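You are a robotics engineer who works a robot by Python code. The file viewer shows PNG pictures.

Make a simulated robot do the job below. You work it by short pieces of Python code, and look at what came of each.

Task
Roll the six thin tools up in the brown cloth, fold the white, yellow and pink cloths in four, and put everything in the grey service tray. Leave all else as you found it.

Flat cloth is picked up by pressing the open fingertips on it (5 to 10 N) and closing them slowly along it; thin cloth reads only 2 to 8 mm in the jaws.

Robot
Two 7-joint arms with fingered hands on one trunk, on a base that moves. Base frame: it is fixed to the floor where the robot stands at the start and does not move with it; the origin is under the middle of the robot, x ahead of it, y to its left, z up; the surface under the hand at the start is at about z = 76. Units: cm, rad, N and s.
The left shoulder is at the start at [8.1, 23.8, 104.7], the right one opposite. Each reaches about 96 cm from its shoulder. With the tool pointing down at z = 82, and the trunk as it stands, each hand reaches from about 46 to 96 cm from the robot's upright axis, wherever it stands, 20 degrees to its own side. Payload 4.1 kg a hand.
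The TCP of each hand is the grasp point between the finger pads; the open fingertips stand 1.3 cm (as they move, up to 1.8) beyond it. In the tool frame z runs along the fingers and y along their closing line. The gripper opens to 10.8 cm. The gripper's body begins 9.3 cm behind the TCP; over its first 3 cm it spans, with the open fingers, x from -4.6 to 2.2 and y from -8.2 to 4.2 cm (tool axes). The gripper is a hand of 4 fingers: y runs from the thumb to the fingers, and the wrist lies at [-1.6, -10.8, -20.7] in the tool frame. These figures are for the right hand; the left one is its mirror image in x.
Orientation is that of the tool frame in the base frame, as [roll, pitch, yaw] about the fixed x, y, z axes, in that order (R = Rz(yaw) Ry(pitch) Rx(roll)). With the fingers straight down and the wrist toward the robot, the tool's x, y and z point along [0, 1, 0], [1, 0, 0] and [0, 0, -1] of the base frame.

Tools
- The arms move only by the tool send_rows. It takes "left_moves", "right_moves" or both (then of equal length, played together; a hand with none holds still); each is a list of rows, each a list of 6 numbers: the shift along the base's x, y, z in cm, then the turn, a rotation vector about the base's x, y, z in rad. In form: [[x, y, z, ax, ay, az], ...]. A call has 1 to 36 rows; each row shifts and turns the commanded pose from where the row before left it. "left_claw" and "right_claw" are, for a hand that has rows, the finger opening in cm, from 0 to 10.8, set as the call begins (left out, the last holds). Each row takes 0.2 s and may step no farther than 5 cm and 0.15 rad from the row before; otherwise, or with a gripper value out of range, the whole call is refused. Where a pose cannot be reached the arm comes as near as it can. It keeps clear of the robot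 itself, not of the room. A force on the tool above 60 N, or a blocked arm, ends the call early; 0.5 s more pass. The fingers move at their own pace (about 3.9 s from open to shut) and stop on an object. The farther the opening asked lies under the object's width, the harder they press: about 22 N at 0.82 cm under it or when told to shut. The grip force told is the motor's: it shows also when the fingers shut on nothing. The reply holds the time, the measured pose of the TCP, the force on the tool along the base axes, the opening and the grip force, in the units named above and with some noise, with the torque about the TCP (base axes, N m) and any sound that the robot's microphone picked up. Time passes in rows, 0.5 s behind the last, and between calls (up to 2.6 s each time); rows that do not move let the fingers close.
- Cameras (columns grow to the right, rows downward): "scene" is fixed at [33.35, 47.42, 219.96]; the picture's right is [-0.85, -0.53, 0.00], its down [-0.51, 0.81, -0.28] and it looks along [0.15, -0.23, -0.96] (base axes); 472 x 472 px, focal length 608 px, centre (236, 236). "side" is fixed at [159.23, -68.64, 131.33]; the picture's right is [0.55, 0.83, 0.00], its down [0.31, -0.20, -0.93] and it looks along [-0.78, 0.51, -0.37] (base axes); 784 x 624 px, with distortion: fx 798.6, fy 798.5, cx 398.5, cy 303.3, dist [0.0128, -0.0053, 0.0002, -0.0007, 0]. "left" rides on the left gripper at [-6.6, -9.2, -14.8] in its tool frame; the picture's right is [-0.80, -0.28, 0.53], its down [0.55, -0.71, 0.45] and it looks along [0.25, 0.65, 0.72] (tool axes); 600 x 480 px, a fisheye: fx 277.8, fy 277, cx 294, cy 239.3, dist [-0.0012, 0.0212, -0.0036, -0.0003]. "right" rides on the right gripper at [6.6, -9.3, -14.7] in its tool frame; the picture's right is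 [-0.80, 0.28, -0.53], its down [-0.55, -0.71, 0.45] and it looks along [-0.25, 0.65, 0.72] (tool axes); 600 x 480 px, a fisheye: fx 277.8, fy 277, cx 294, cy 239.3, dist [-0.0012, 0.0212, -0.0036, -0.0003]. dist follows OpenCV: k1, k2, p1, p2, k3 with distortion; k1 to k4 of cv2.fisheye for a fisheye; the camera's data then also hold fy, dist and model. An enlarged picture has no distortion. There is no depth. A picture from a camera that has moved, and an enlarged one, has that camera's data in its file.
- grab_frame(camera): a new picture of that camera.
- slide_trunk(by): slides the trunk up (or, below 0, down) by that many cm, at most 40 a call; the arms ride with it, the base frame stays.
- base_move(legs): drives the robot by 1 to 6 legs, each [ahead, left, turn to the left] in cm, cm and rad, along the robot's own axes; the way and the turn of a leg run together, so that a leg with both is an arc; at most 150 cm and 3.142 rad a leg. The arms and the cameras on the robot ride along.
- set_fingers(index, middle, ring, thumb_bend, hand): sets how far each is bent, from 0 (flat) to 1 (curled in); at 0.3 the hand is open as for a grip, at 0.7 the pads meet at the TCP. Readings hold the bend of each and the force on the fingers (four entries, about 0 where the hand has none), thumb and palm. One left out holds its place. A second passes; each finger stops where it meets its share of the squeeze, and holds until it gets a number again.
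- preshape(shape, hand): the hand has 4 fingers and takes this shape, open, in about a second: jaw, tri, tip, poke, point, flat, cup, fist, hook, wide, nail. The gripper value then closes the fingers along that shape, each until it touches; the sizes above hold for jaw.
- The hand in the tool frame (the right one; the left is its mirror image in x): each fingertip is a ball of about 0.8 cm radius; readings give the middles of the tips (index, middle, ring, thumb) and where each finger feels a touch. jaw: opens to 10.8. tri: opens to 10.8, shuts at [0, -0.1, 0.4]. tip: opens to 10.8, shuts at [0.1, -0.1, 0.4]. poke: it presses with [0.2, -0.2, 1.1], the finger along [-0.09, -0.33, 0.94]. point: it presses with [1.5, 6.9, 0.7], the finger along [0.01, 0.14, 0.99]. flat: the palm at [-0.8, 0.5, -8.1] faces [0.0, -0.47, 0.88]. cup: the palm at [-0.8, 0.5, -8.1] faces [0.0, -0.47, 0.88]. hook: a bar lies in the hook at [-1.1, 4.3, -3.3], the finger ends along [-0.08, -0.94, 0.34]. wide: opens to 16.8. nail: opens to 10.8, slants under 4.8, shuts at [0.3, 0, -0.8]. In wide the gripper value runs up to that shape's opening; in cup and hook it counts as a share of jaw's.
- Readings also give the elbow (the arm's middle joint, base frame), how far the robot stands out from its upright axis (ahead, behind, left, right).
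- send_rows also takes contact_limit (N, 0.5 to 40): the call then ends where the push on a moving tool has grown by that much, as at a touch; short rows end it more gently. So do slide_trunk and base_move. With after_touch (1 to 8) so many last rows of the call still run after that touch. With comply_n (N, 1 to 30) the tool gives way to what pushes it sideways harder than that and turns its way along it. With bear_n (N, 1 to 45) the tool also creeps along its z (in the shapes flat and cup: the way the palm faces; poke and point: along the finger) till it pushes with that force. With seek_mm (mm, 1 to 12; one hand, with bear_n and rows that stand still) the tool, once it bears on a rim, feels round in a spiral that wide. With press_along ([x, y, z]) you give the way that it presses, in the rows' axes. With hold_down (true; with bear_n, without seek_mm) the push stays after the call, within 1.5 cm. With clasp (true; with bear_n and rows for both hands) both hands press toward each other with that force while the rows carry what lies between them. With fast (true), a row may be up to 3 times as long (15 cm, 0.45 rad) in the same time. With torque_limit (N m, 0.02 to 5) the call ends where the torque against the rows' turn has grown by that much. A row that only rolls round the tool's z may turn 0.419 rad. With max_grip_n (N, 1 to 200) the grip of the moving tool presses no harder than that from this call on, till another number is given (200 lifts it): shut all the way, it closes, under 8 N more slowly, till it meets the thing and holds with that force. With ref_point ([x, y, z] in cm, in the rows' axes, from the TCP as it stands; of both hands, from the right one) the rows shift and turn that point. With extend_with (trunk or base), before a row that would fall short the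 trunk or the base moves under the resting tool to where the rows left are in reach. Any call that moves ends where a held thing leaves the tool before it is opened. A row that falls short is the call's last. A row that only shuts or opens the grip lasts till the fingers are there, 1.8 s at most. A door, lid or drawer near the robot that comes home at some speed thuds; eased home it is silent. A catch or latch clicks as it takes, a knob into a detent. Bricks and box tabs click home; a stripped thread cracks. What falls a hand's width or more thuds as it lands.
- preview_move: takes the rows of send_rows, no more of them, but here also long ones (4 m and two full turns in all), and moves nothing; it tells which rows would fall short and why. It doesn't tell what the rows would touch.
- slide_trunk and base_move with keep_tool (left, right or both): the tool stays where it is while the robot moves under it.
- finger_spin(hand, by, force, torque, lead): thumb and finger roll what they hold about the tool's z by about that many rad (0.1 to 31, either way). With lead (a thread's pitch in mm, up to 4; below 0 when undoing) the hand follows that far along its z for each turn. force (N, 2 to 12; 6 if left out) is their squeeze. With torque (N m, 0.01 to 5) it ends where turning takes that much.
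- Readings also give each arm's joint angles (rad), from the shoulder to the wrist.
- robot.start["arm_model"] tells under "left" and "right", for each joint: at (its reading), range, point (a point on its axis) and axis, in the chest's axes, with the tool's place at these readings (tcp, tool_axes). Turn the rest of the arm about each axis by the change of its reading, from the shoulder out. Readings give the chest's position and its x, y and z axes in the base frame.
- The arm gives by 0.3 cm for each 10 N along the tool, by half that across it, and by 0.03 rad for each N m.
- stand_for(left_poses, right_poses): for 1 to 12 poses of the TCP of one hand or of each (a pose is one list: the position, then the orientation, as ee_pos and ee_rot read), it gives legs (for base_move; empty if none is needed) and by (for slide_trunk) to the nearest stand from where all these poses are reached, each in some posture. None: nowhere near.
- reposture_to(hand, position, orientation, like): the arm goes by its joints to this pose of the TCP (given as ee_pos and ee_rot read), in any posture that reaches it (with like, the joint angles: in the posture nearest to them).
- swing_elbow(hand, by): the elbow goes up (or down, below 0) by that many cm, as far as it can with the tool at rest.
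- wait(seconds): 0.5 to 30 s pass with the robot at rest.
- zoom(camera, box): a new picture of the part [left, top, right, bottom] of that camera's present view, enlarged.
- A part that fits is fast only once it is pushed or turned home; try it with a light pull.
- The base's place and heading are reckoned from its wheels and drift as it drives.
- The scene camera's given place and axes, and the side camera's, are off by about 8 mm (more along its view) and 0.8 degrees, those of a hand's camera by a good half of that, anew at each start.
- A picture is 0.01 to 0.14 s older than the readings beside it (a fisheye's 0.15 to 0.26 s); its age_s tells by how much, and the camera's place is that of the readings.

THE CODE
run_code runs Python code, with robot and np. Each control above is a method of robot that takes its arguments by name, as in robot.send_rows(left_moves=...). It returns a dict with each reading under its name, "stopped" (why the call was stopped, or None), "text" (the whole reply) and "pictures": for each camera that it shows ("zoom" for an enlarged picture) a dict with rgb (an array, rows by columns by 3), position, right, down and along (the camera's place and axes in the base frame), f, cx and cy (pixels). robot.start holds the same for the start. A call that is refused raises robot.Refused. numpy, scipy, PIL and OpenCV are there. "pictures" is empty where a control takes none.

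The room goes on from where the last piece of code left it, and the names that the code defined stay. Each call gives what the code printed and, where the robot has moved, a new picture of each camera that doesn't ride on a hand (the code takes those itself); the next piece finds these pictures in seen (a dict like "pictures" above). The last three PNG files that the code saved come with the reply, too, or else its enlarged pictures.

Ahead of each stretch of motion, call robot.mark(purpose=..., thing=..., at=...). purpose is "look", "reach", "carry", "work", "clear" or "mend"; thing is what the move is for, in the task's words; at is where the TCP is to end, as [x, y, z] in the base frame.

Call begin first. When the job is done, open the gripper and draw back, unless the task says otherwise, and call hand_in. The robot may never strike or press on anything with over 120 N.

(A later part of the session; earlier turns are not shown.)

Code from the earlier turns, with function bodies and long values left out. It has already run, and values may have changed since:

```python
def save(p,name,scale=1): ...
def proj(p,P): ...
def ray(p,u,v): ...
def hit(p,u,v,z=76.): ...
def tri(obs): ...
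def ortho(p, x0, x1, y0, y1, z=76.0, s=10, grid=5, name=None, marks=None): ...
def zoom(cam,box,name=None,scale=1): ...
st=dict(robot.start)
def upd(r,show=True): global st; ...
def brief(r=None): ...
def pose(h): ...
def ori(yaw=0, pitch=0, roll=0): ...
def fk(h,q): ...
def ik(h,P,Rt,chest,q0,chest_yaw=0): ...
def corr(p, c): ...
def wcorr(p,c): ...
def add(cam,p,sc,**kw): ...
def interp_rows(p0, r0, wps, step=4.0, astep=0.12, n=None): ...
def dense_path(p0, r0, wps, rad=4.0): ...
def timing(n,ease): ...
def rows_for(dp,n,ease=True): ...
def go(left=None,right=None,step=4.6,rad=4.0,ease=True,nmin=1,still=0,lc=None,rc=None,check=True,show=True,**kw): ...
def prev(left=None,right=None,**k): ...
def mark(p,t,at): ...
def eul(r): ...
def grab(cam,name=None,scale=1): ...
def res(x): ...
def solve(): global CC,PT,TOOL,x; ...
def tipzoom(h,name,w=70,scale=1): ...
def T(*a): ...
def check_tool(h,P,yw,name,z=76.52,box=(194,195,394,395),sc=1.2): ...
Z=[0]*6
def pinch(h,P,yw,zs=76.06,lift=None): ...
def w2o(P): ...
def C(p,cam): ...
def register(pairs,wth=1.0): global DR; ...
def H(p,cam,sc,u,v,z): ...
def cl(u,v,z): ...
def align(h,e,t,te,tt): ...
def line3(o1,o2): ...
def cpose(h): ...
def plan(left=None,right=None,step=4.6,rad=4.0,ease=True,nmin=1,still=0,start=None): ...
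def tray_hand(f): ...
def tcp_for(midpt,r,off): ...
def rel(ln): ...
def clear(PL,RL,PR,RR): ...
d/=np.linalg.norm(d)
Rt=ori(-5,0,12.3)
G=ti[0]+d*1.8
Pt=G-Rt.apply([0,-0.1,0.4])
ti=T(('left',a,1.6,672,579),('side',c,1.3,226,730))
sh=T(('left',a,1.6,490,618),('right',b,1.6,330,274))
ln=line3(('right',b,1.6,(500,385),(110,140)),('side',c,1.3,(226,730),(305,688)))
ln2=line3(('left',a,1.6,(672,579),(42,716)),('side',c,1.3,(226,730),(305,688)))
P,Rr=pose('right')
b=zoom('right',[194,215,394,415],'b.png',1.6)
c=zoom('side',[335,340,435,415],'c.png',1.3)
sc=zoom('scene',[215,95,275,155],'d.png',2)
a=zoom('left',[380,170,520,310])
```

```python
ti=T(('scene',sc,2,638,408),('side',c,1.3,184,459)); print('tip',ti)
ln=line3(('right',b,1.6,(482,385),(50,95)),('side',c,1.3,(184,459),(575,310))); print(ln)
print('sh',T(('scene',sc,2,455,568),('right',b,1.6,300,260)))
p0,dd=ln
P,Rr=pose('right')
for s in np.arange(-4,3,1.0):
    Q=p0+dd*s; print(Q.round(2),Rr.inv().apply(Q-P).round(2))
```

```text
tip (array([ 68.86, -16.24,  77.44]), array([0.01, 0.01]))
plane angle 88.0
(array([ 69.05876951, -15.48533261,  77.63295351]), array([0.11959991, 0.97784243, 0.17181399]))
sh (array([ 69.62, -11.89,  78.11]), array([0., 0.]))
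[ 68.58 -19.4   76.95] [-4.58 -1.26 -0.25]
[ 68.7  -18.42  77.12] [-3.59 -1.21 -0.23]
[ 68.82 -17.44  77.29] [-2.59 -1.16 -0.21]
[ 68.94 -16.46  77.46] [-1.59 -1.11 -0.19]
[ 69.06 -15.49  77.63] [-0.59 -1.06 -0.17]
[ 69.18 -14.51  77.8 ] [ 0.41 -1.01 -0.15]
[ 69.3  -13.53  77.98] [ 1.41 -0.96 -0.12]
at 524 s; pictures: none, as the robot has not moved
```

```python
P,Rr=cpose('right')
r=go(right=[(P+Rr.apply([0.25,-0.9,-0.45]),ori(-6.5,0,10.5))],step=0.3,still=1)
r=robot.send_rows(right_moves=[Z]*7,right_claw=0,max_grip_n=20); upd(r)
print(st['right_finger forces'],r.get('right_touch'),st['right_fingertips'],st['right_mean force'])
b=zoom('right',[194,215,394,415],'b.png',1.6)
c=zoom('side',[335,340,435,415],'c.png',1.3)
sc=zoom('scene',[215,95,275,155],'d.png',2)
```

```text
t=525.7 stopped=None
 L p=[69.05, 5.04, 90.01] r=[-3.14, 0.26, 1.568] F=[-0.8, 0.8, 0.3] gap=5.59 g=0.1 elb=[41.8, 41.5, 103.8]
 R p=[69.37, -14.76, 78.08] r=[3.138, -0.182, 1.463] F=[0.9, 0.0, -1.6] gap=2.48 g=0.0 elb=[43.2, -45.5, 113.9]
t=528.6 stopped=None
 L p=[69.04, 5.04, 90.01] r=[-3.14, 0.26, 1.568] F=[-1.1, 0.7, 0.3] gap=5.59 g=0.0 elb=[41.8, 41.5, 103.8]
 R p=[69.34, -14.76, 78.1] r=[3.138, -0.182, 1.463] F=[0.6, 0.1, -0.9] gap=0.0 g=5.0 elb=[43.2, -45.5, 113.9]
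[0.1, 0.1, 0.1, 0.0, 0.0, 0.0] None [[1.0, 0.15, 0.35], [-1.0, 0.06, 0.38], [-2.65, -0.75, -6.25], [0.13, -0.84, 0.39]] [0.71, 0.06, -1.24]
at 530 s; pictures: scene, side, b.png, c.png, d.png
```

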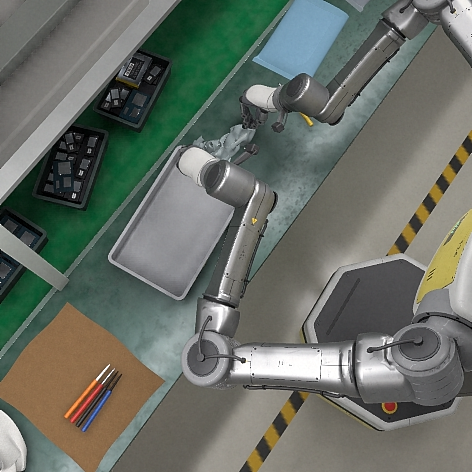

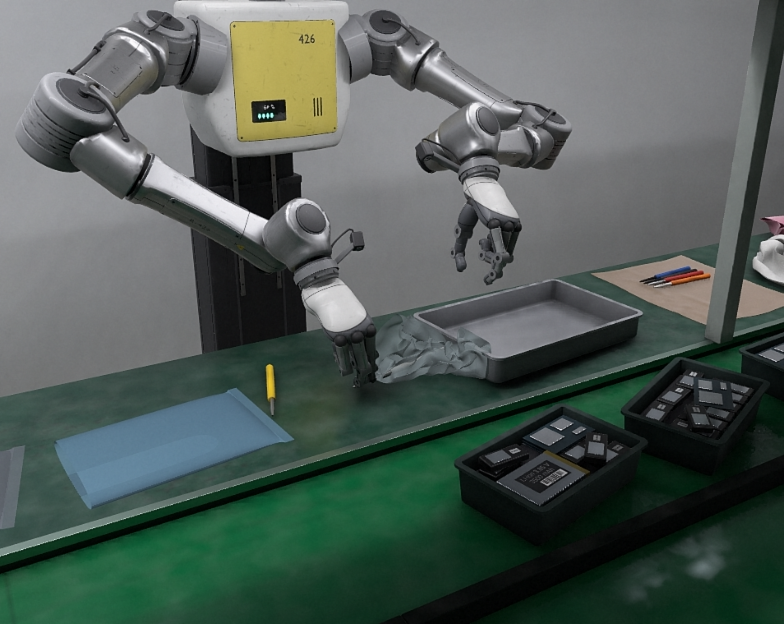

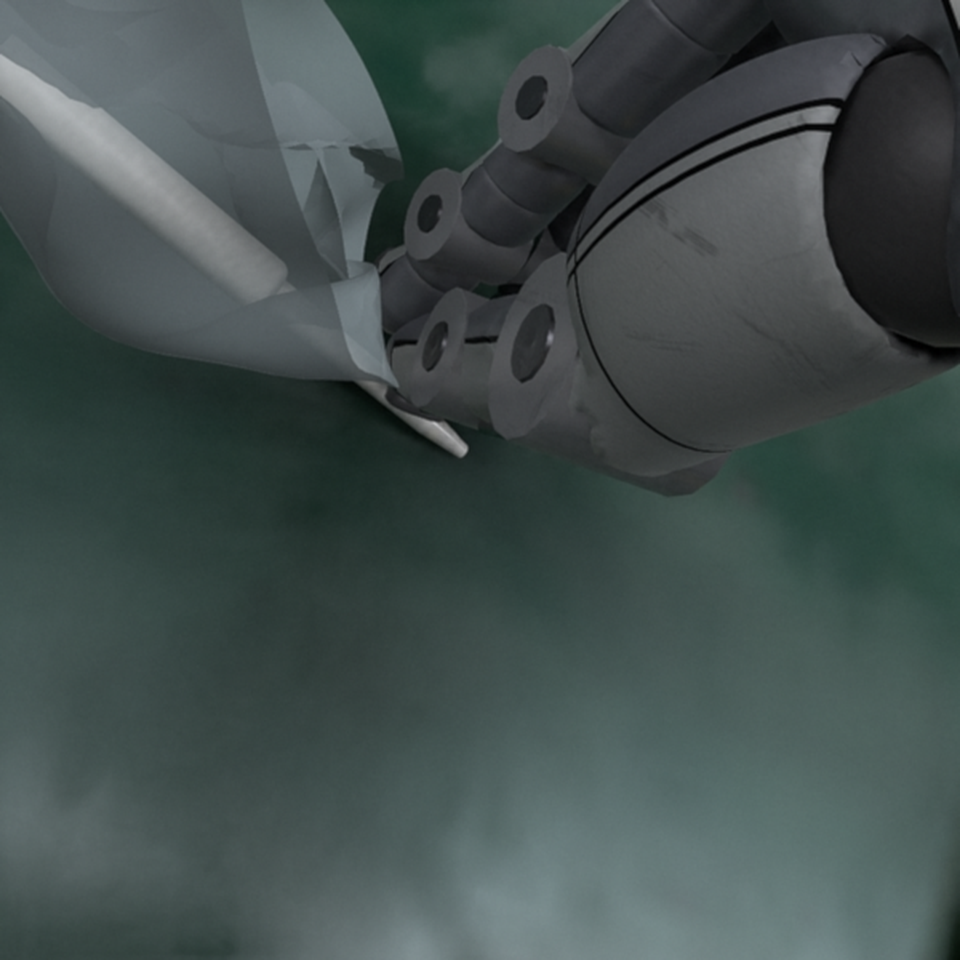

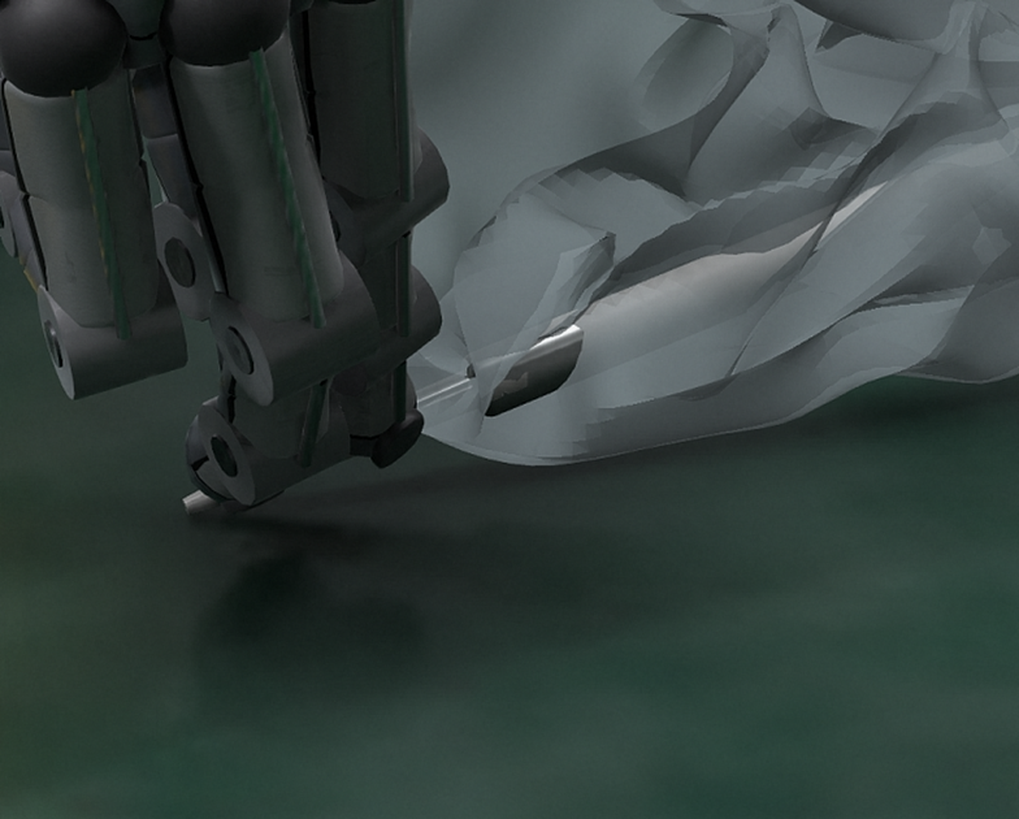

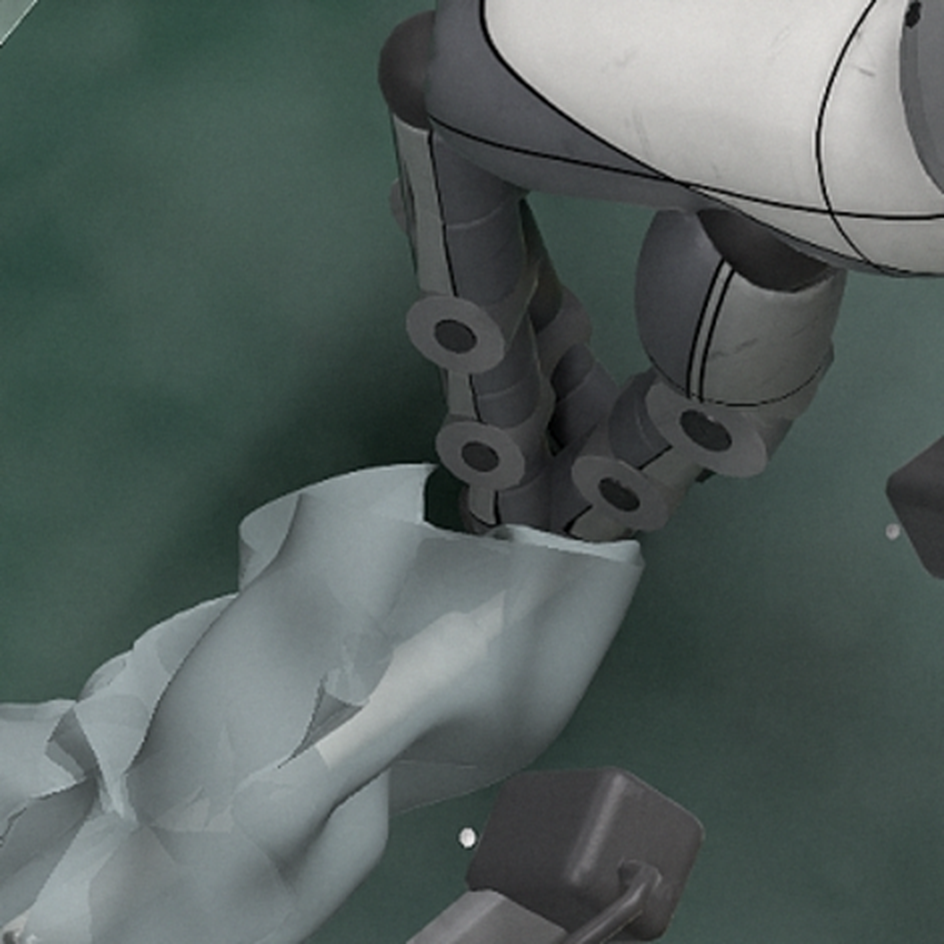

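```python
r=robot.send_rows(right_moves=[Z]*4,right_claw=1.5); upd(r)
r=go(right=[([69.2,-15.05,77.5],ori(-6.5,0,10.5))],step=0.2,still=3)
P,Rr=pose('right'); print(st['right_fingertips'],st['right_finger forces'])
for t in st['right_fingertips']: print((P+Rr.apply(t)).round(2))
b=zoom('right',[194,215,394,415],'b.png',1.6)
c=zoom('side',[335,340,435,415],'c.png',1.3)
sc=zoom('scene',[215,95,275,155],'d.png',2)
```

```text
t=533.8 stopped=None
 L p=[69.05, 5.04, 90.01] r=[-3.14, 0.26, 1.568] F=[-1.1, 0.9, 0.3] gap=5.59 g=0.0 elb=[41.8, 41.5, 103.8]
 R p=[69.35, -14.76, 78.07] r=[3.138, -0.182, 1.463] F=[0.8, 0.3, -1.6] gap=1.62 g=0.0 elb=[43.2, -45.5, 113.8]
t=535.6 stopped=None
 L p=[69.05, 5.04, 90.01] r=[-3.14, 0.26, 1.568] F=[-1.0, 0.9, 0.4] gap=5.59 g=0.1 elb=[41.8, 41.5, 103.8]
 R p=[69.19, -15.06, 77.57] r=[3.138, -0.182, 1.455] F=[-0.1, 0.9, -1.1] gap=1.62 g=0.1 elb=[43.0, -45.7, 113.5]
[[0.98, 1.51, 0.38], [-0.94, 1.5, 0.46], [-2.67, -0.75, -5.96], [0.03, -1.64, 0.34]] [0.1, 0.0, 0.1, 0.1, 0.0, 0.0]
[ 70.81 -14.21  77.38]
[ 70.58 -16.07  76.95]
[ 68.   -18.65  82.95]
[ 67.57 -14.78  77.24]
at 536 s; pictures: scene, side, b.png, c.png, d.png
```

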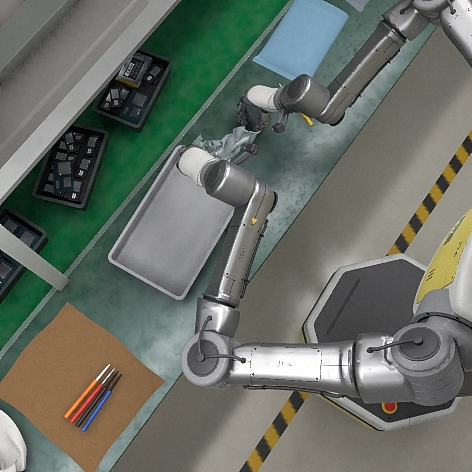

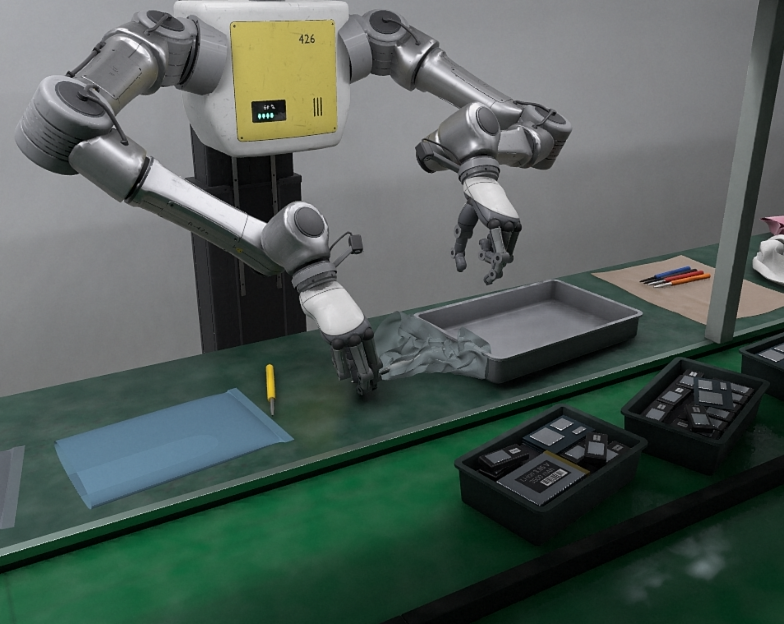

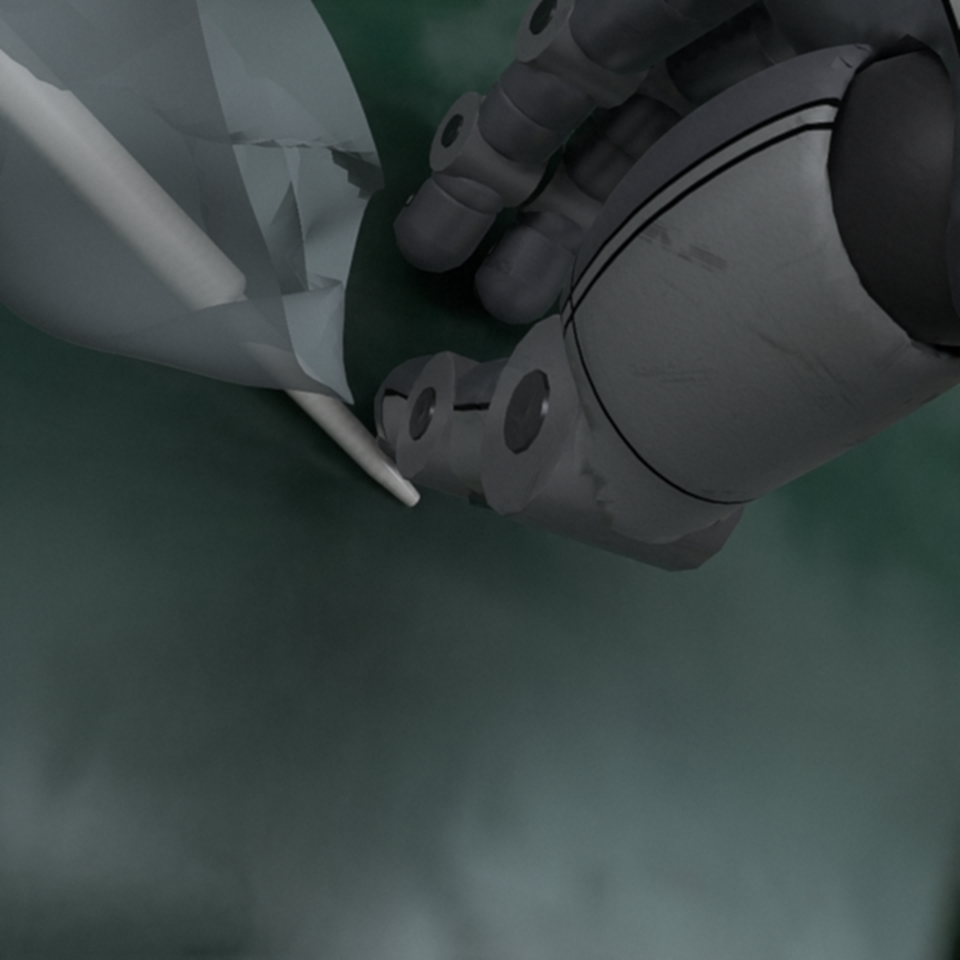

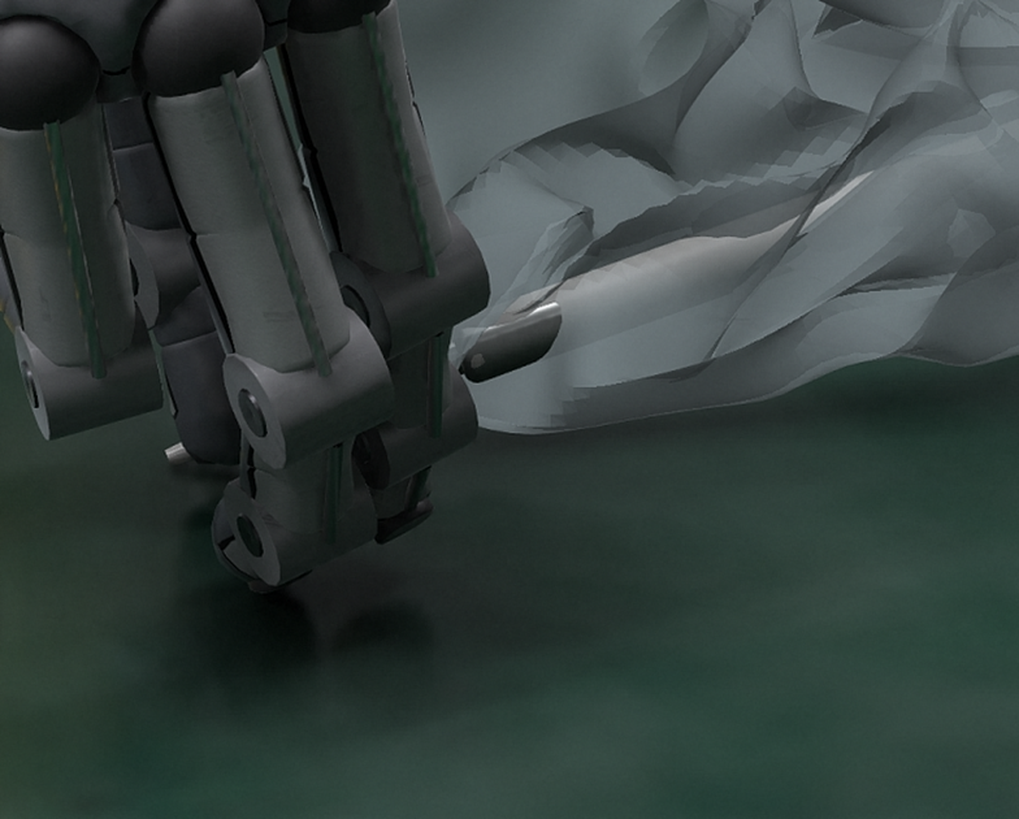

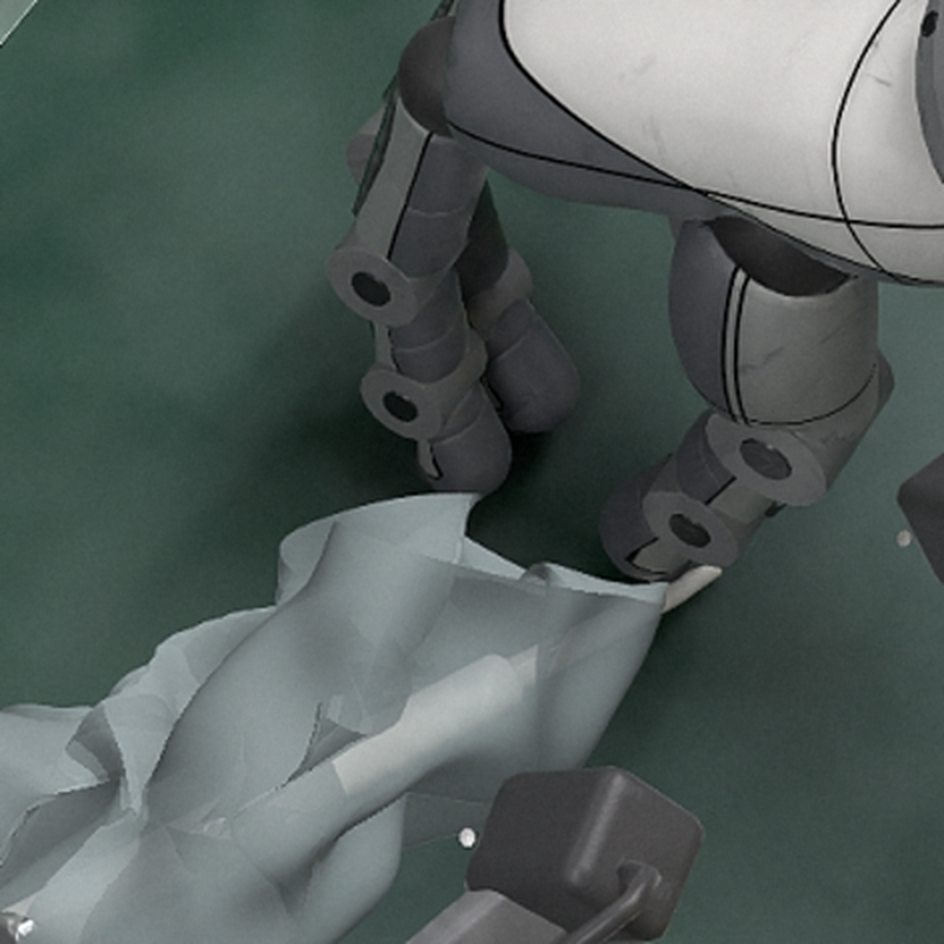

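```python
r=go(right=[([69.3,-15.6,79.5],None),([68.5,-19.5,82],ori(-12,0,22))],step=1.5,rad=1)
r=robot.preshape(shape='nail',hand='right'); upd(r)
r=robot.send_rows(right_moves=[Z]*9,right_claw=2.0,max_grip_n=12); upd(r)
b=zoom('right',[130,170,350,390],'b.png',1.6)
c=zoom('side',[335,300,495,420],'c.png',1.3)
a=zoom('left',[310,200,480,370],'a.png',1.6)
sc=zoom('scene',[200,100,280,180])
```

```text
t=537.8 stopped=None
 L p=[69.06, 5.03, 90.0] r=[-3.14, 0.26, 1.568] F=[-1.3, 0.7, 0.5] gap=5.59 g=0.0 elb=[41.8, 41.5, 103.8]
 R p=[68.5, -19.5, 81.97] r=[-3.134, -0.388, 1.358] F=[0.1, -0.1, -1.1] gap=1.62 g=0.0 elb=[37.9, -51.6, 115.0]
t=538.7 stopped=None
 L p=[69.05, 5.01, 90.01] r=[-3.14, 0.26, 1.568] F=[-1.0, 0.7, 0.6] gap=5.59 g=0.0 elb=[41.8, 41.5, 103.8]
 R p=[68.5, -19.5, 81.97] r=[-3.134, -0.386, 1.359] F=[0.0, 0.0, -1.2] gap=10.29 g=0.1 elb=[37.9, -51.6, 115.0]
t=542.2 stopped=None
 L p=[69.05, 5.01, 90.01] r=[-3.14, 0.26, 1.568] F=[-1.1, 0.5, 0.6] gap=5.59 g=0.1 elb=[41.8, 41.5, 103.8]
 R p=[68.5, -19.5, 81.96] r=[-3.134, -0.386, 1.359] F=[0.0, -0.1, -1.2] gap=1.97 g=0.0 elb=[37.9, -51.6, 115.0]
at 542 s; pictures: scene, side, b.png, c.png, a.png
```

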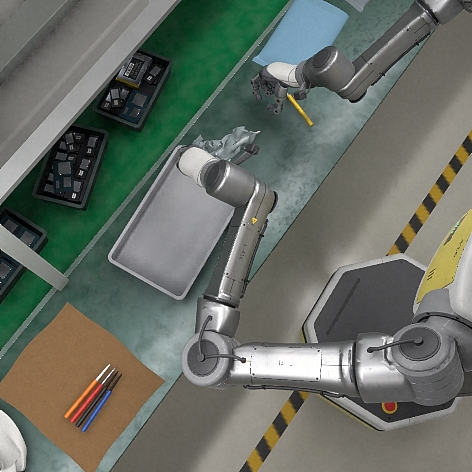

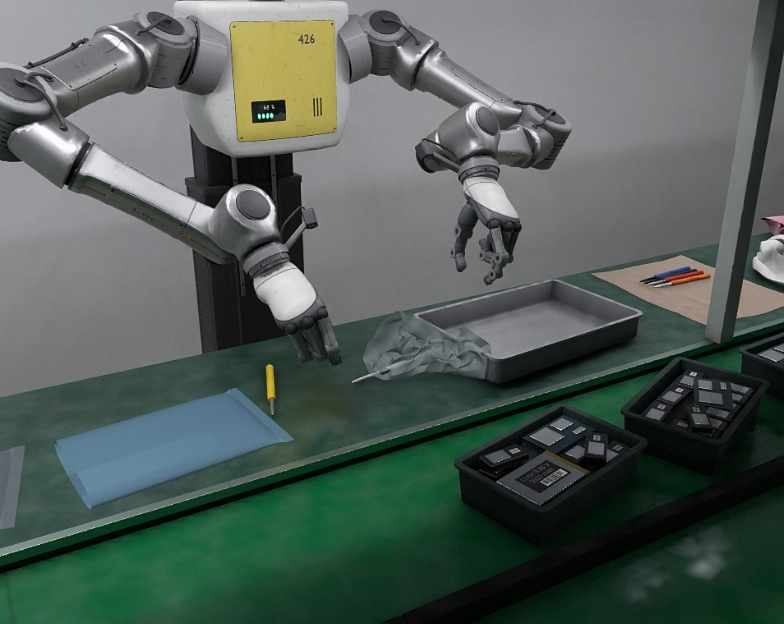

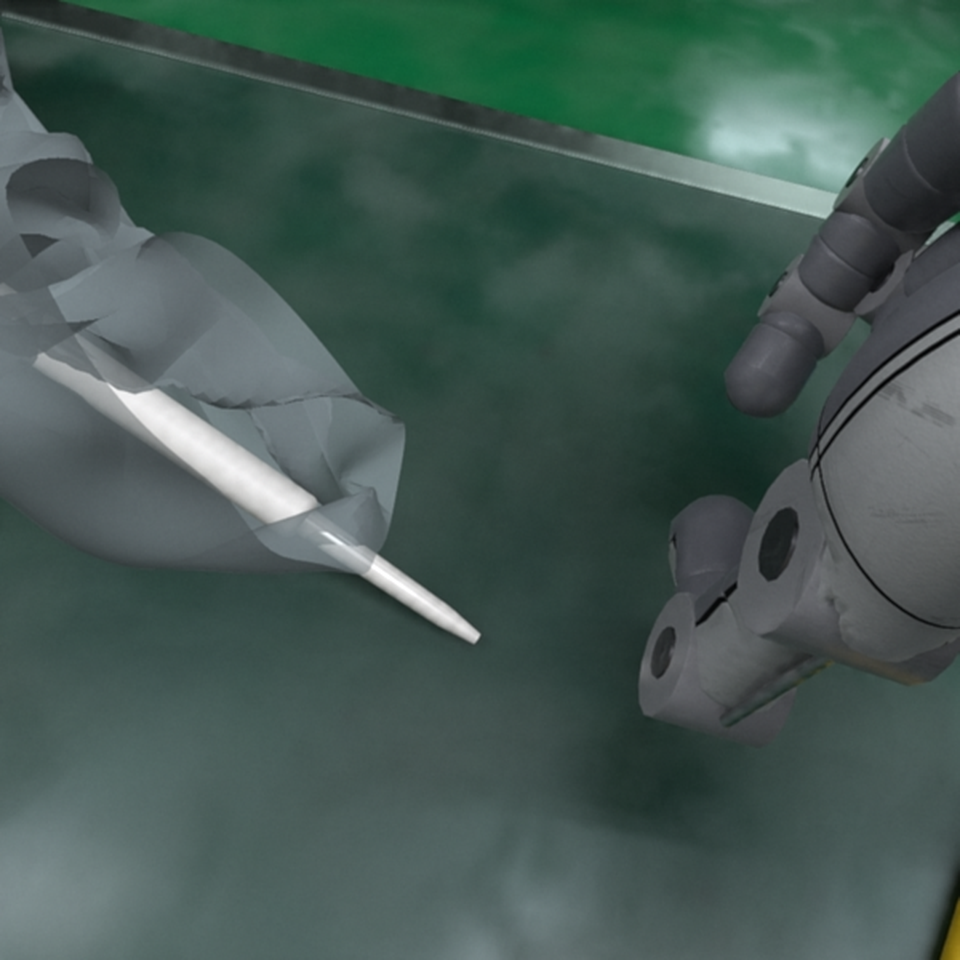

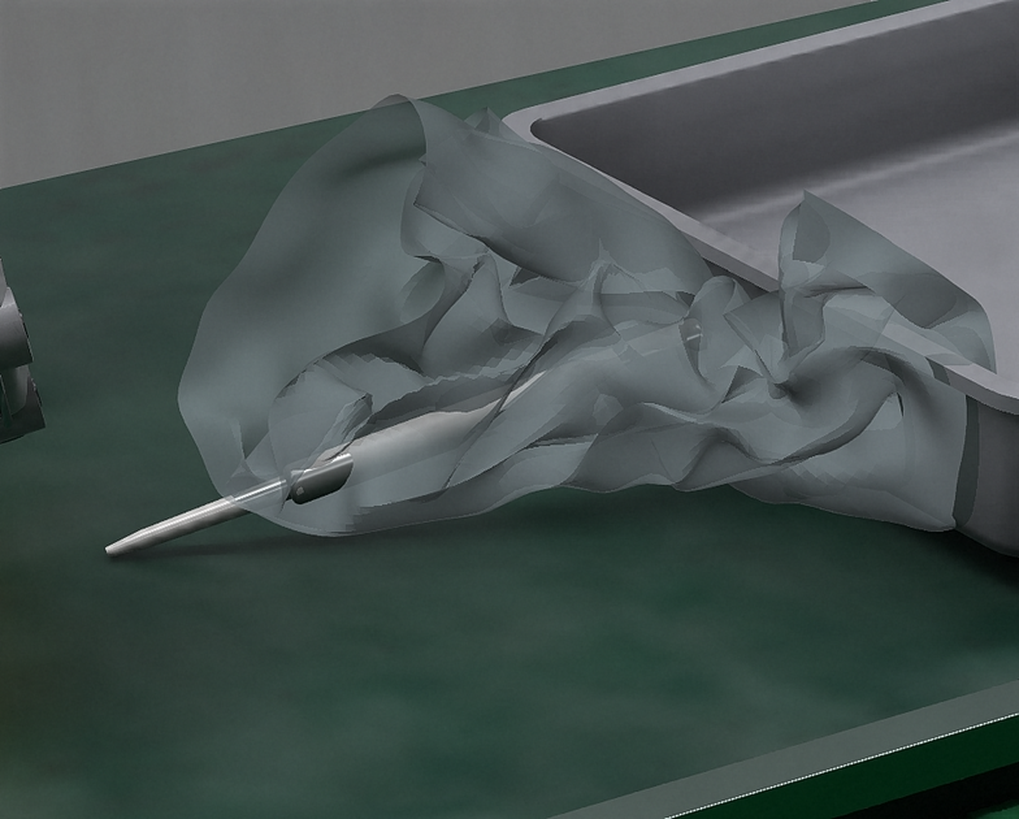

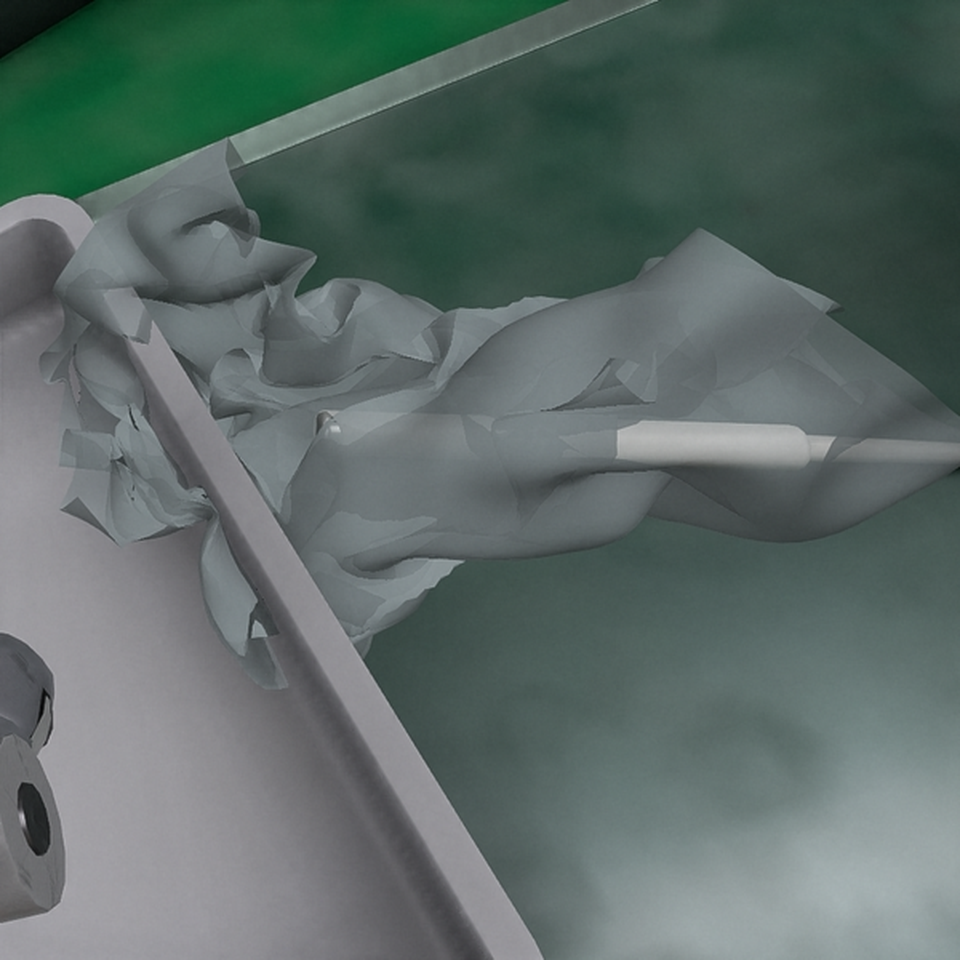

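```python
ti=T(('right',b,1.6,477,638),('side',c,1.3,109,552)); print('tip',ti)
sh=T(('right',b,1.6,297,515),('side',c,1.3,290,483),('left',a,1.6,808,445)); print('sh',sh)
re_=T(('left',a,1.6,320,432),('side',c,1.3,698,325)); print('rear',re_)
d=re_[0]-ti[0]; print(np.linalg.norm(d)); d/=np.linalg.norm(d); print(d,np.degrees(np.arctan2(-d[0],d[1])),np.degrees(np.arcsin(d[2])))
print('rim',H(a,'left',1.6,230,440,80.6),H(a,'left',1.6,450,790,80.6))
save(sc,'d.png',2)
```

```text
tip (array([ 66.59, -15.15,  76.11]), array([0.03, 0.03]))
sh (array([ 68.05, -11.14,  77.61]), array([0.16, 0.14, 0.21]))
rear (array([71.4 , -1.81, 80.58]), array([0.01, 0.01]))
14.868510349056491
[0.32350248 0.89719815 0.30063536] -19.827768302784655 17.49576846067897
rim [7.20685490e+01 6.26558452e-02 8.06000000e+01] [64.01185698 -0.51176214 80.6       ]
at 542 s; pictures: d.png
```

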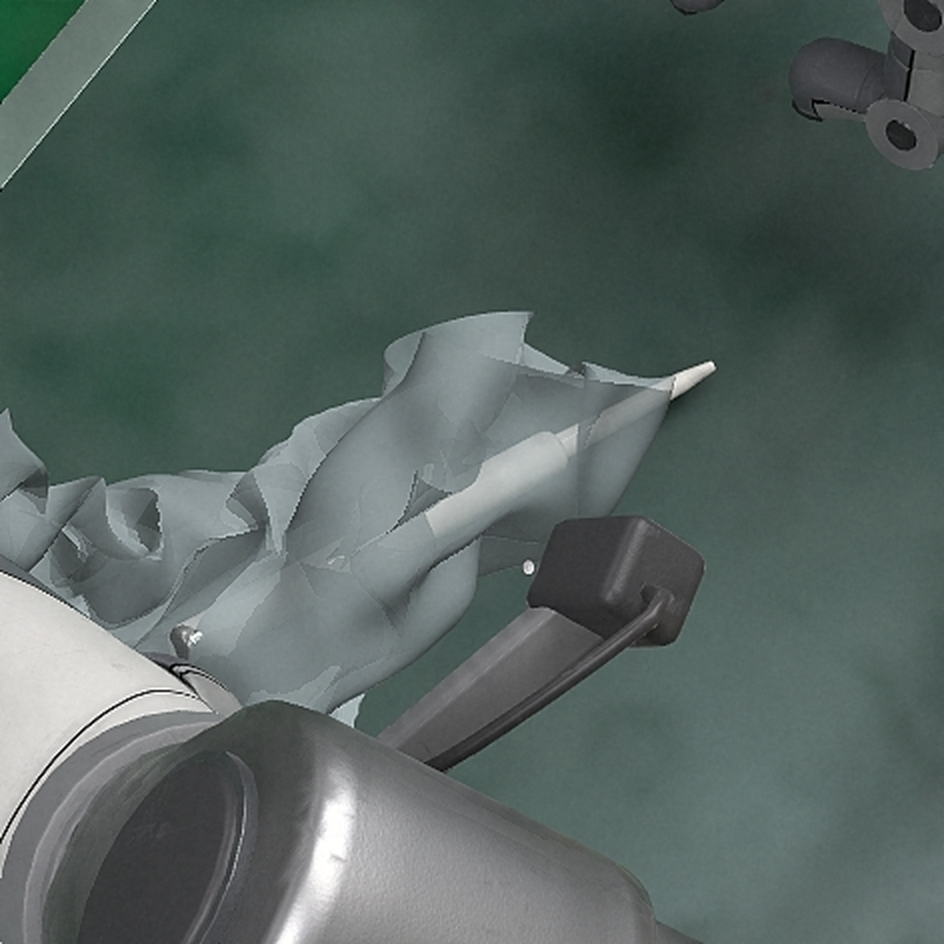

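```python
Rt=ori(-20,0,18)
dh=np.array([d[0],d[1],0]); dh/=np.linalg.norm(dh)
Pt=ti[0]+dh*1.0; Pt[2]=76.25
r=go(right=[(Pt-dh*1.2+[0,0,2.0],Rt),(Pt,Rt)],step=1.2,rad=1.0,still=1)
r=robot.send_rows(right_moves=[Z]*6,right_claw=0,max_grip_n=12); upd(r)
print(st['right_finger forces'],r.get('right_touch'),st['right_fingertips'],st['right_mean force'])
b=zoom('right',[194,215,394,415],'b.png',1.6)
c=zoom('side',[335,300,495,420],'c.png',1.3)
```

```text
t=544.3 stopped=None
 L p=[69.05, 5.04, 90.0] r=[-3.14, 0.26, 1.568] F=[-1.0, -0.1, 1.3] gap=5.59 g=0.1 elb=[41.8, 41.5, 103.8]
 R p=[66.9, -14.16, 76.22] r=[3.14, -0.311, 1.22] F=[-0.3, -0.5, -0.9] gap=1.97 g=0.0 elb=[41.4, -46.2, 109.6]
t=546.6 stopped=None
 L p=[69.05, 5.04, 90.01] r=[-3.14, 0.26, 1.568] F=[-1.0, 0.0, 1.2] gap=5.59 g=0.1 elb=[41.8, 41.5, 103.8]
 R p=[66.89, -14.17, 76.24] r=[3.14, -0.312, 1.221] F=[-0.1, -0.7, -0.8] gap=0.0 g=12.5 elb=[41.4, -46.3, 109.6]
[11.2, 0.1, 0.0, 0.0, 11.9, 0.1] [[0.2, 0.1, -0.27], None, None, [-0.02, -0.24, -0.28]] [[0.37, 0.5, -0.81], [-0.86, -0.35, -6.32], [-2.72, -0.56, -7.01], [0.16, -0.8, -0.84]] [-0.21, -0.59, -0.81]
at 547 s; pictures: scene, side, b.png, c.png
```

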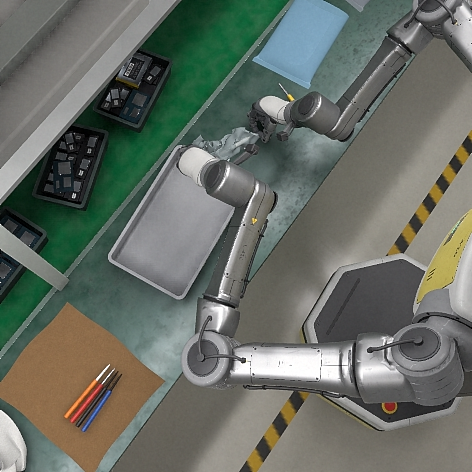

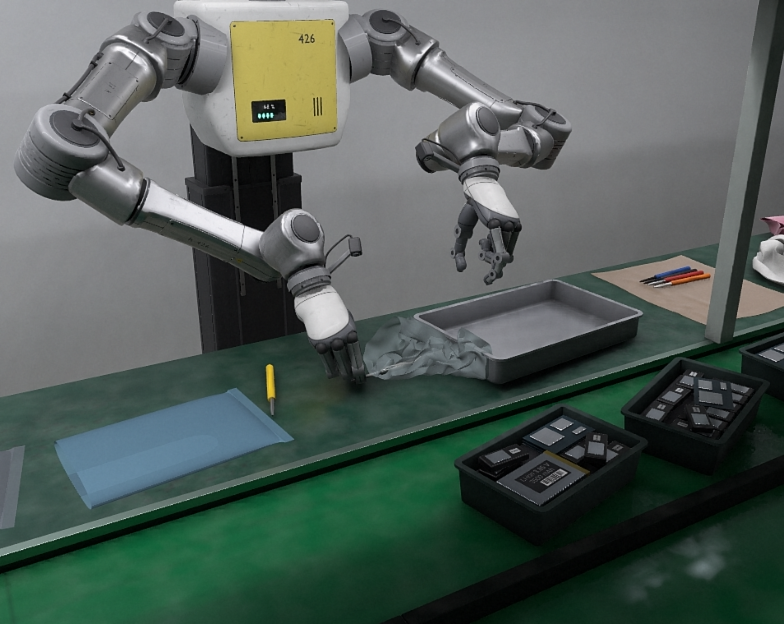

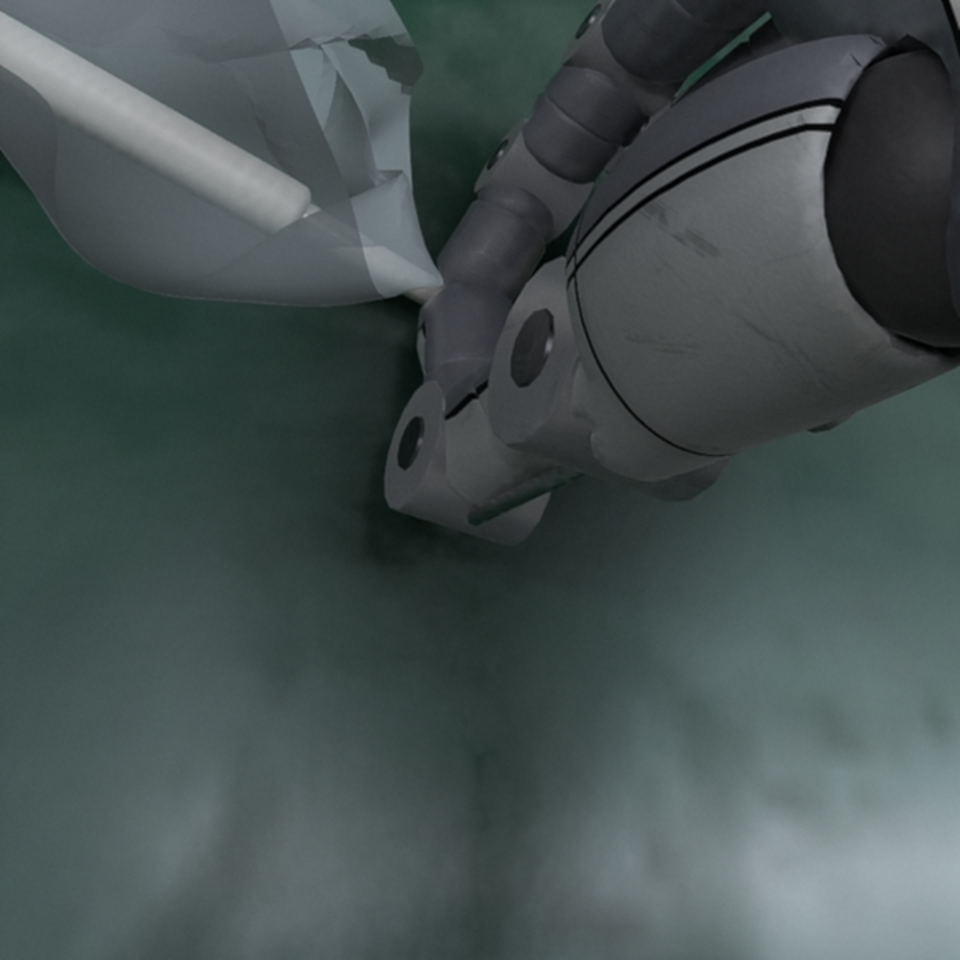

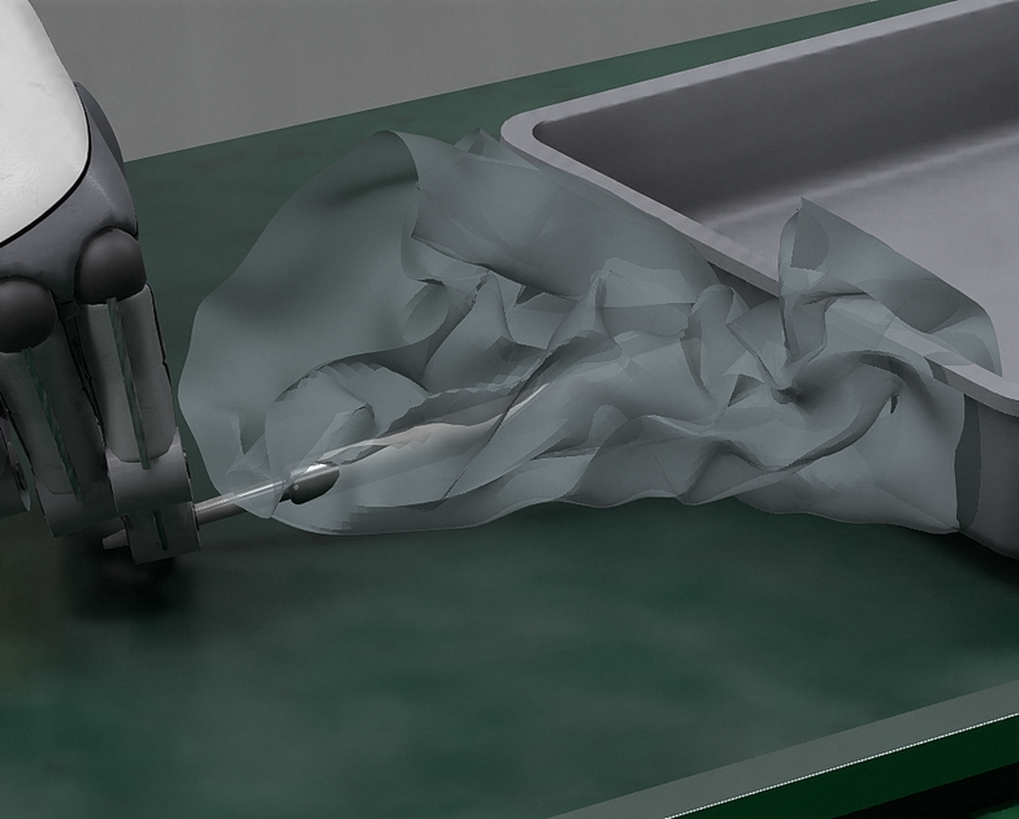

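```python
P,Rr=cpose('right')
r=go(right=[(P+dh*2.4+[0,0,0.05],ori(-20,0,30))],step=0.3,still=1)
print(st['right_finger forces'],r.get('right_touch'),st['right_mean force'])
c=zoom('side',[335,300,495,420],'c.png',1.3)
a=zoom('left',[300,200,470,370],'a.png',1.6)
sc=zoom('scene',[190,105,270,185],'d.png',2)
```

```text
t=549.7 stopped=None
 L p=[69.06, 5.03, 89.99] r=[-3.14, 0.26, 1.568] F=[-1.4, 0.2, 1.2] gap=5.59 g=0.0 elb=[41.8, 41.5, 103.7]
 R p=[67.69, -11.99, 76.27] r=[-3.14, -0.52, 1.221] F=[0.6, -1.5, -1.8] gap=0.0 g=12.2 elb=[39.3, -47.3, 106.6]
[11.0, 0.0, 0.0, 0.0, 12.8, 0.0] [[0.63, 0.19, -0.17], None, None, [0.26, -0.22, -0.21]] [-0.21, -0.59, -0.81]
at 551 s; pictures: scene, side, c.png, a.png, d.png
```

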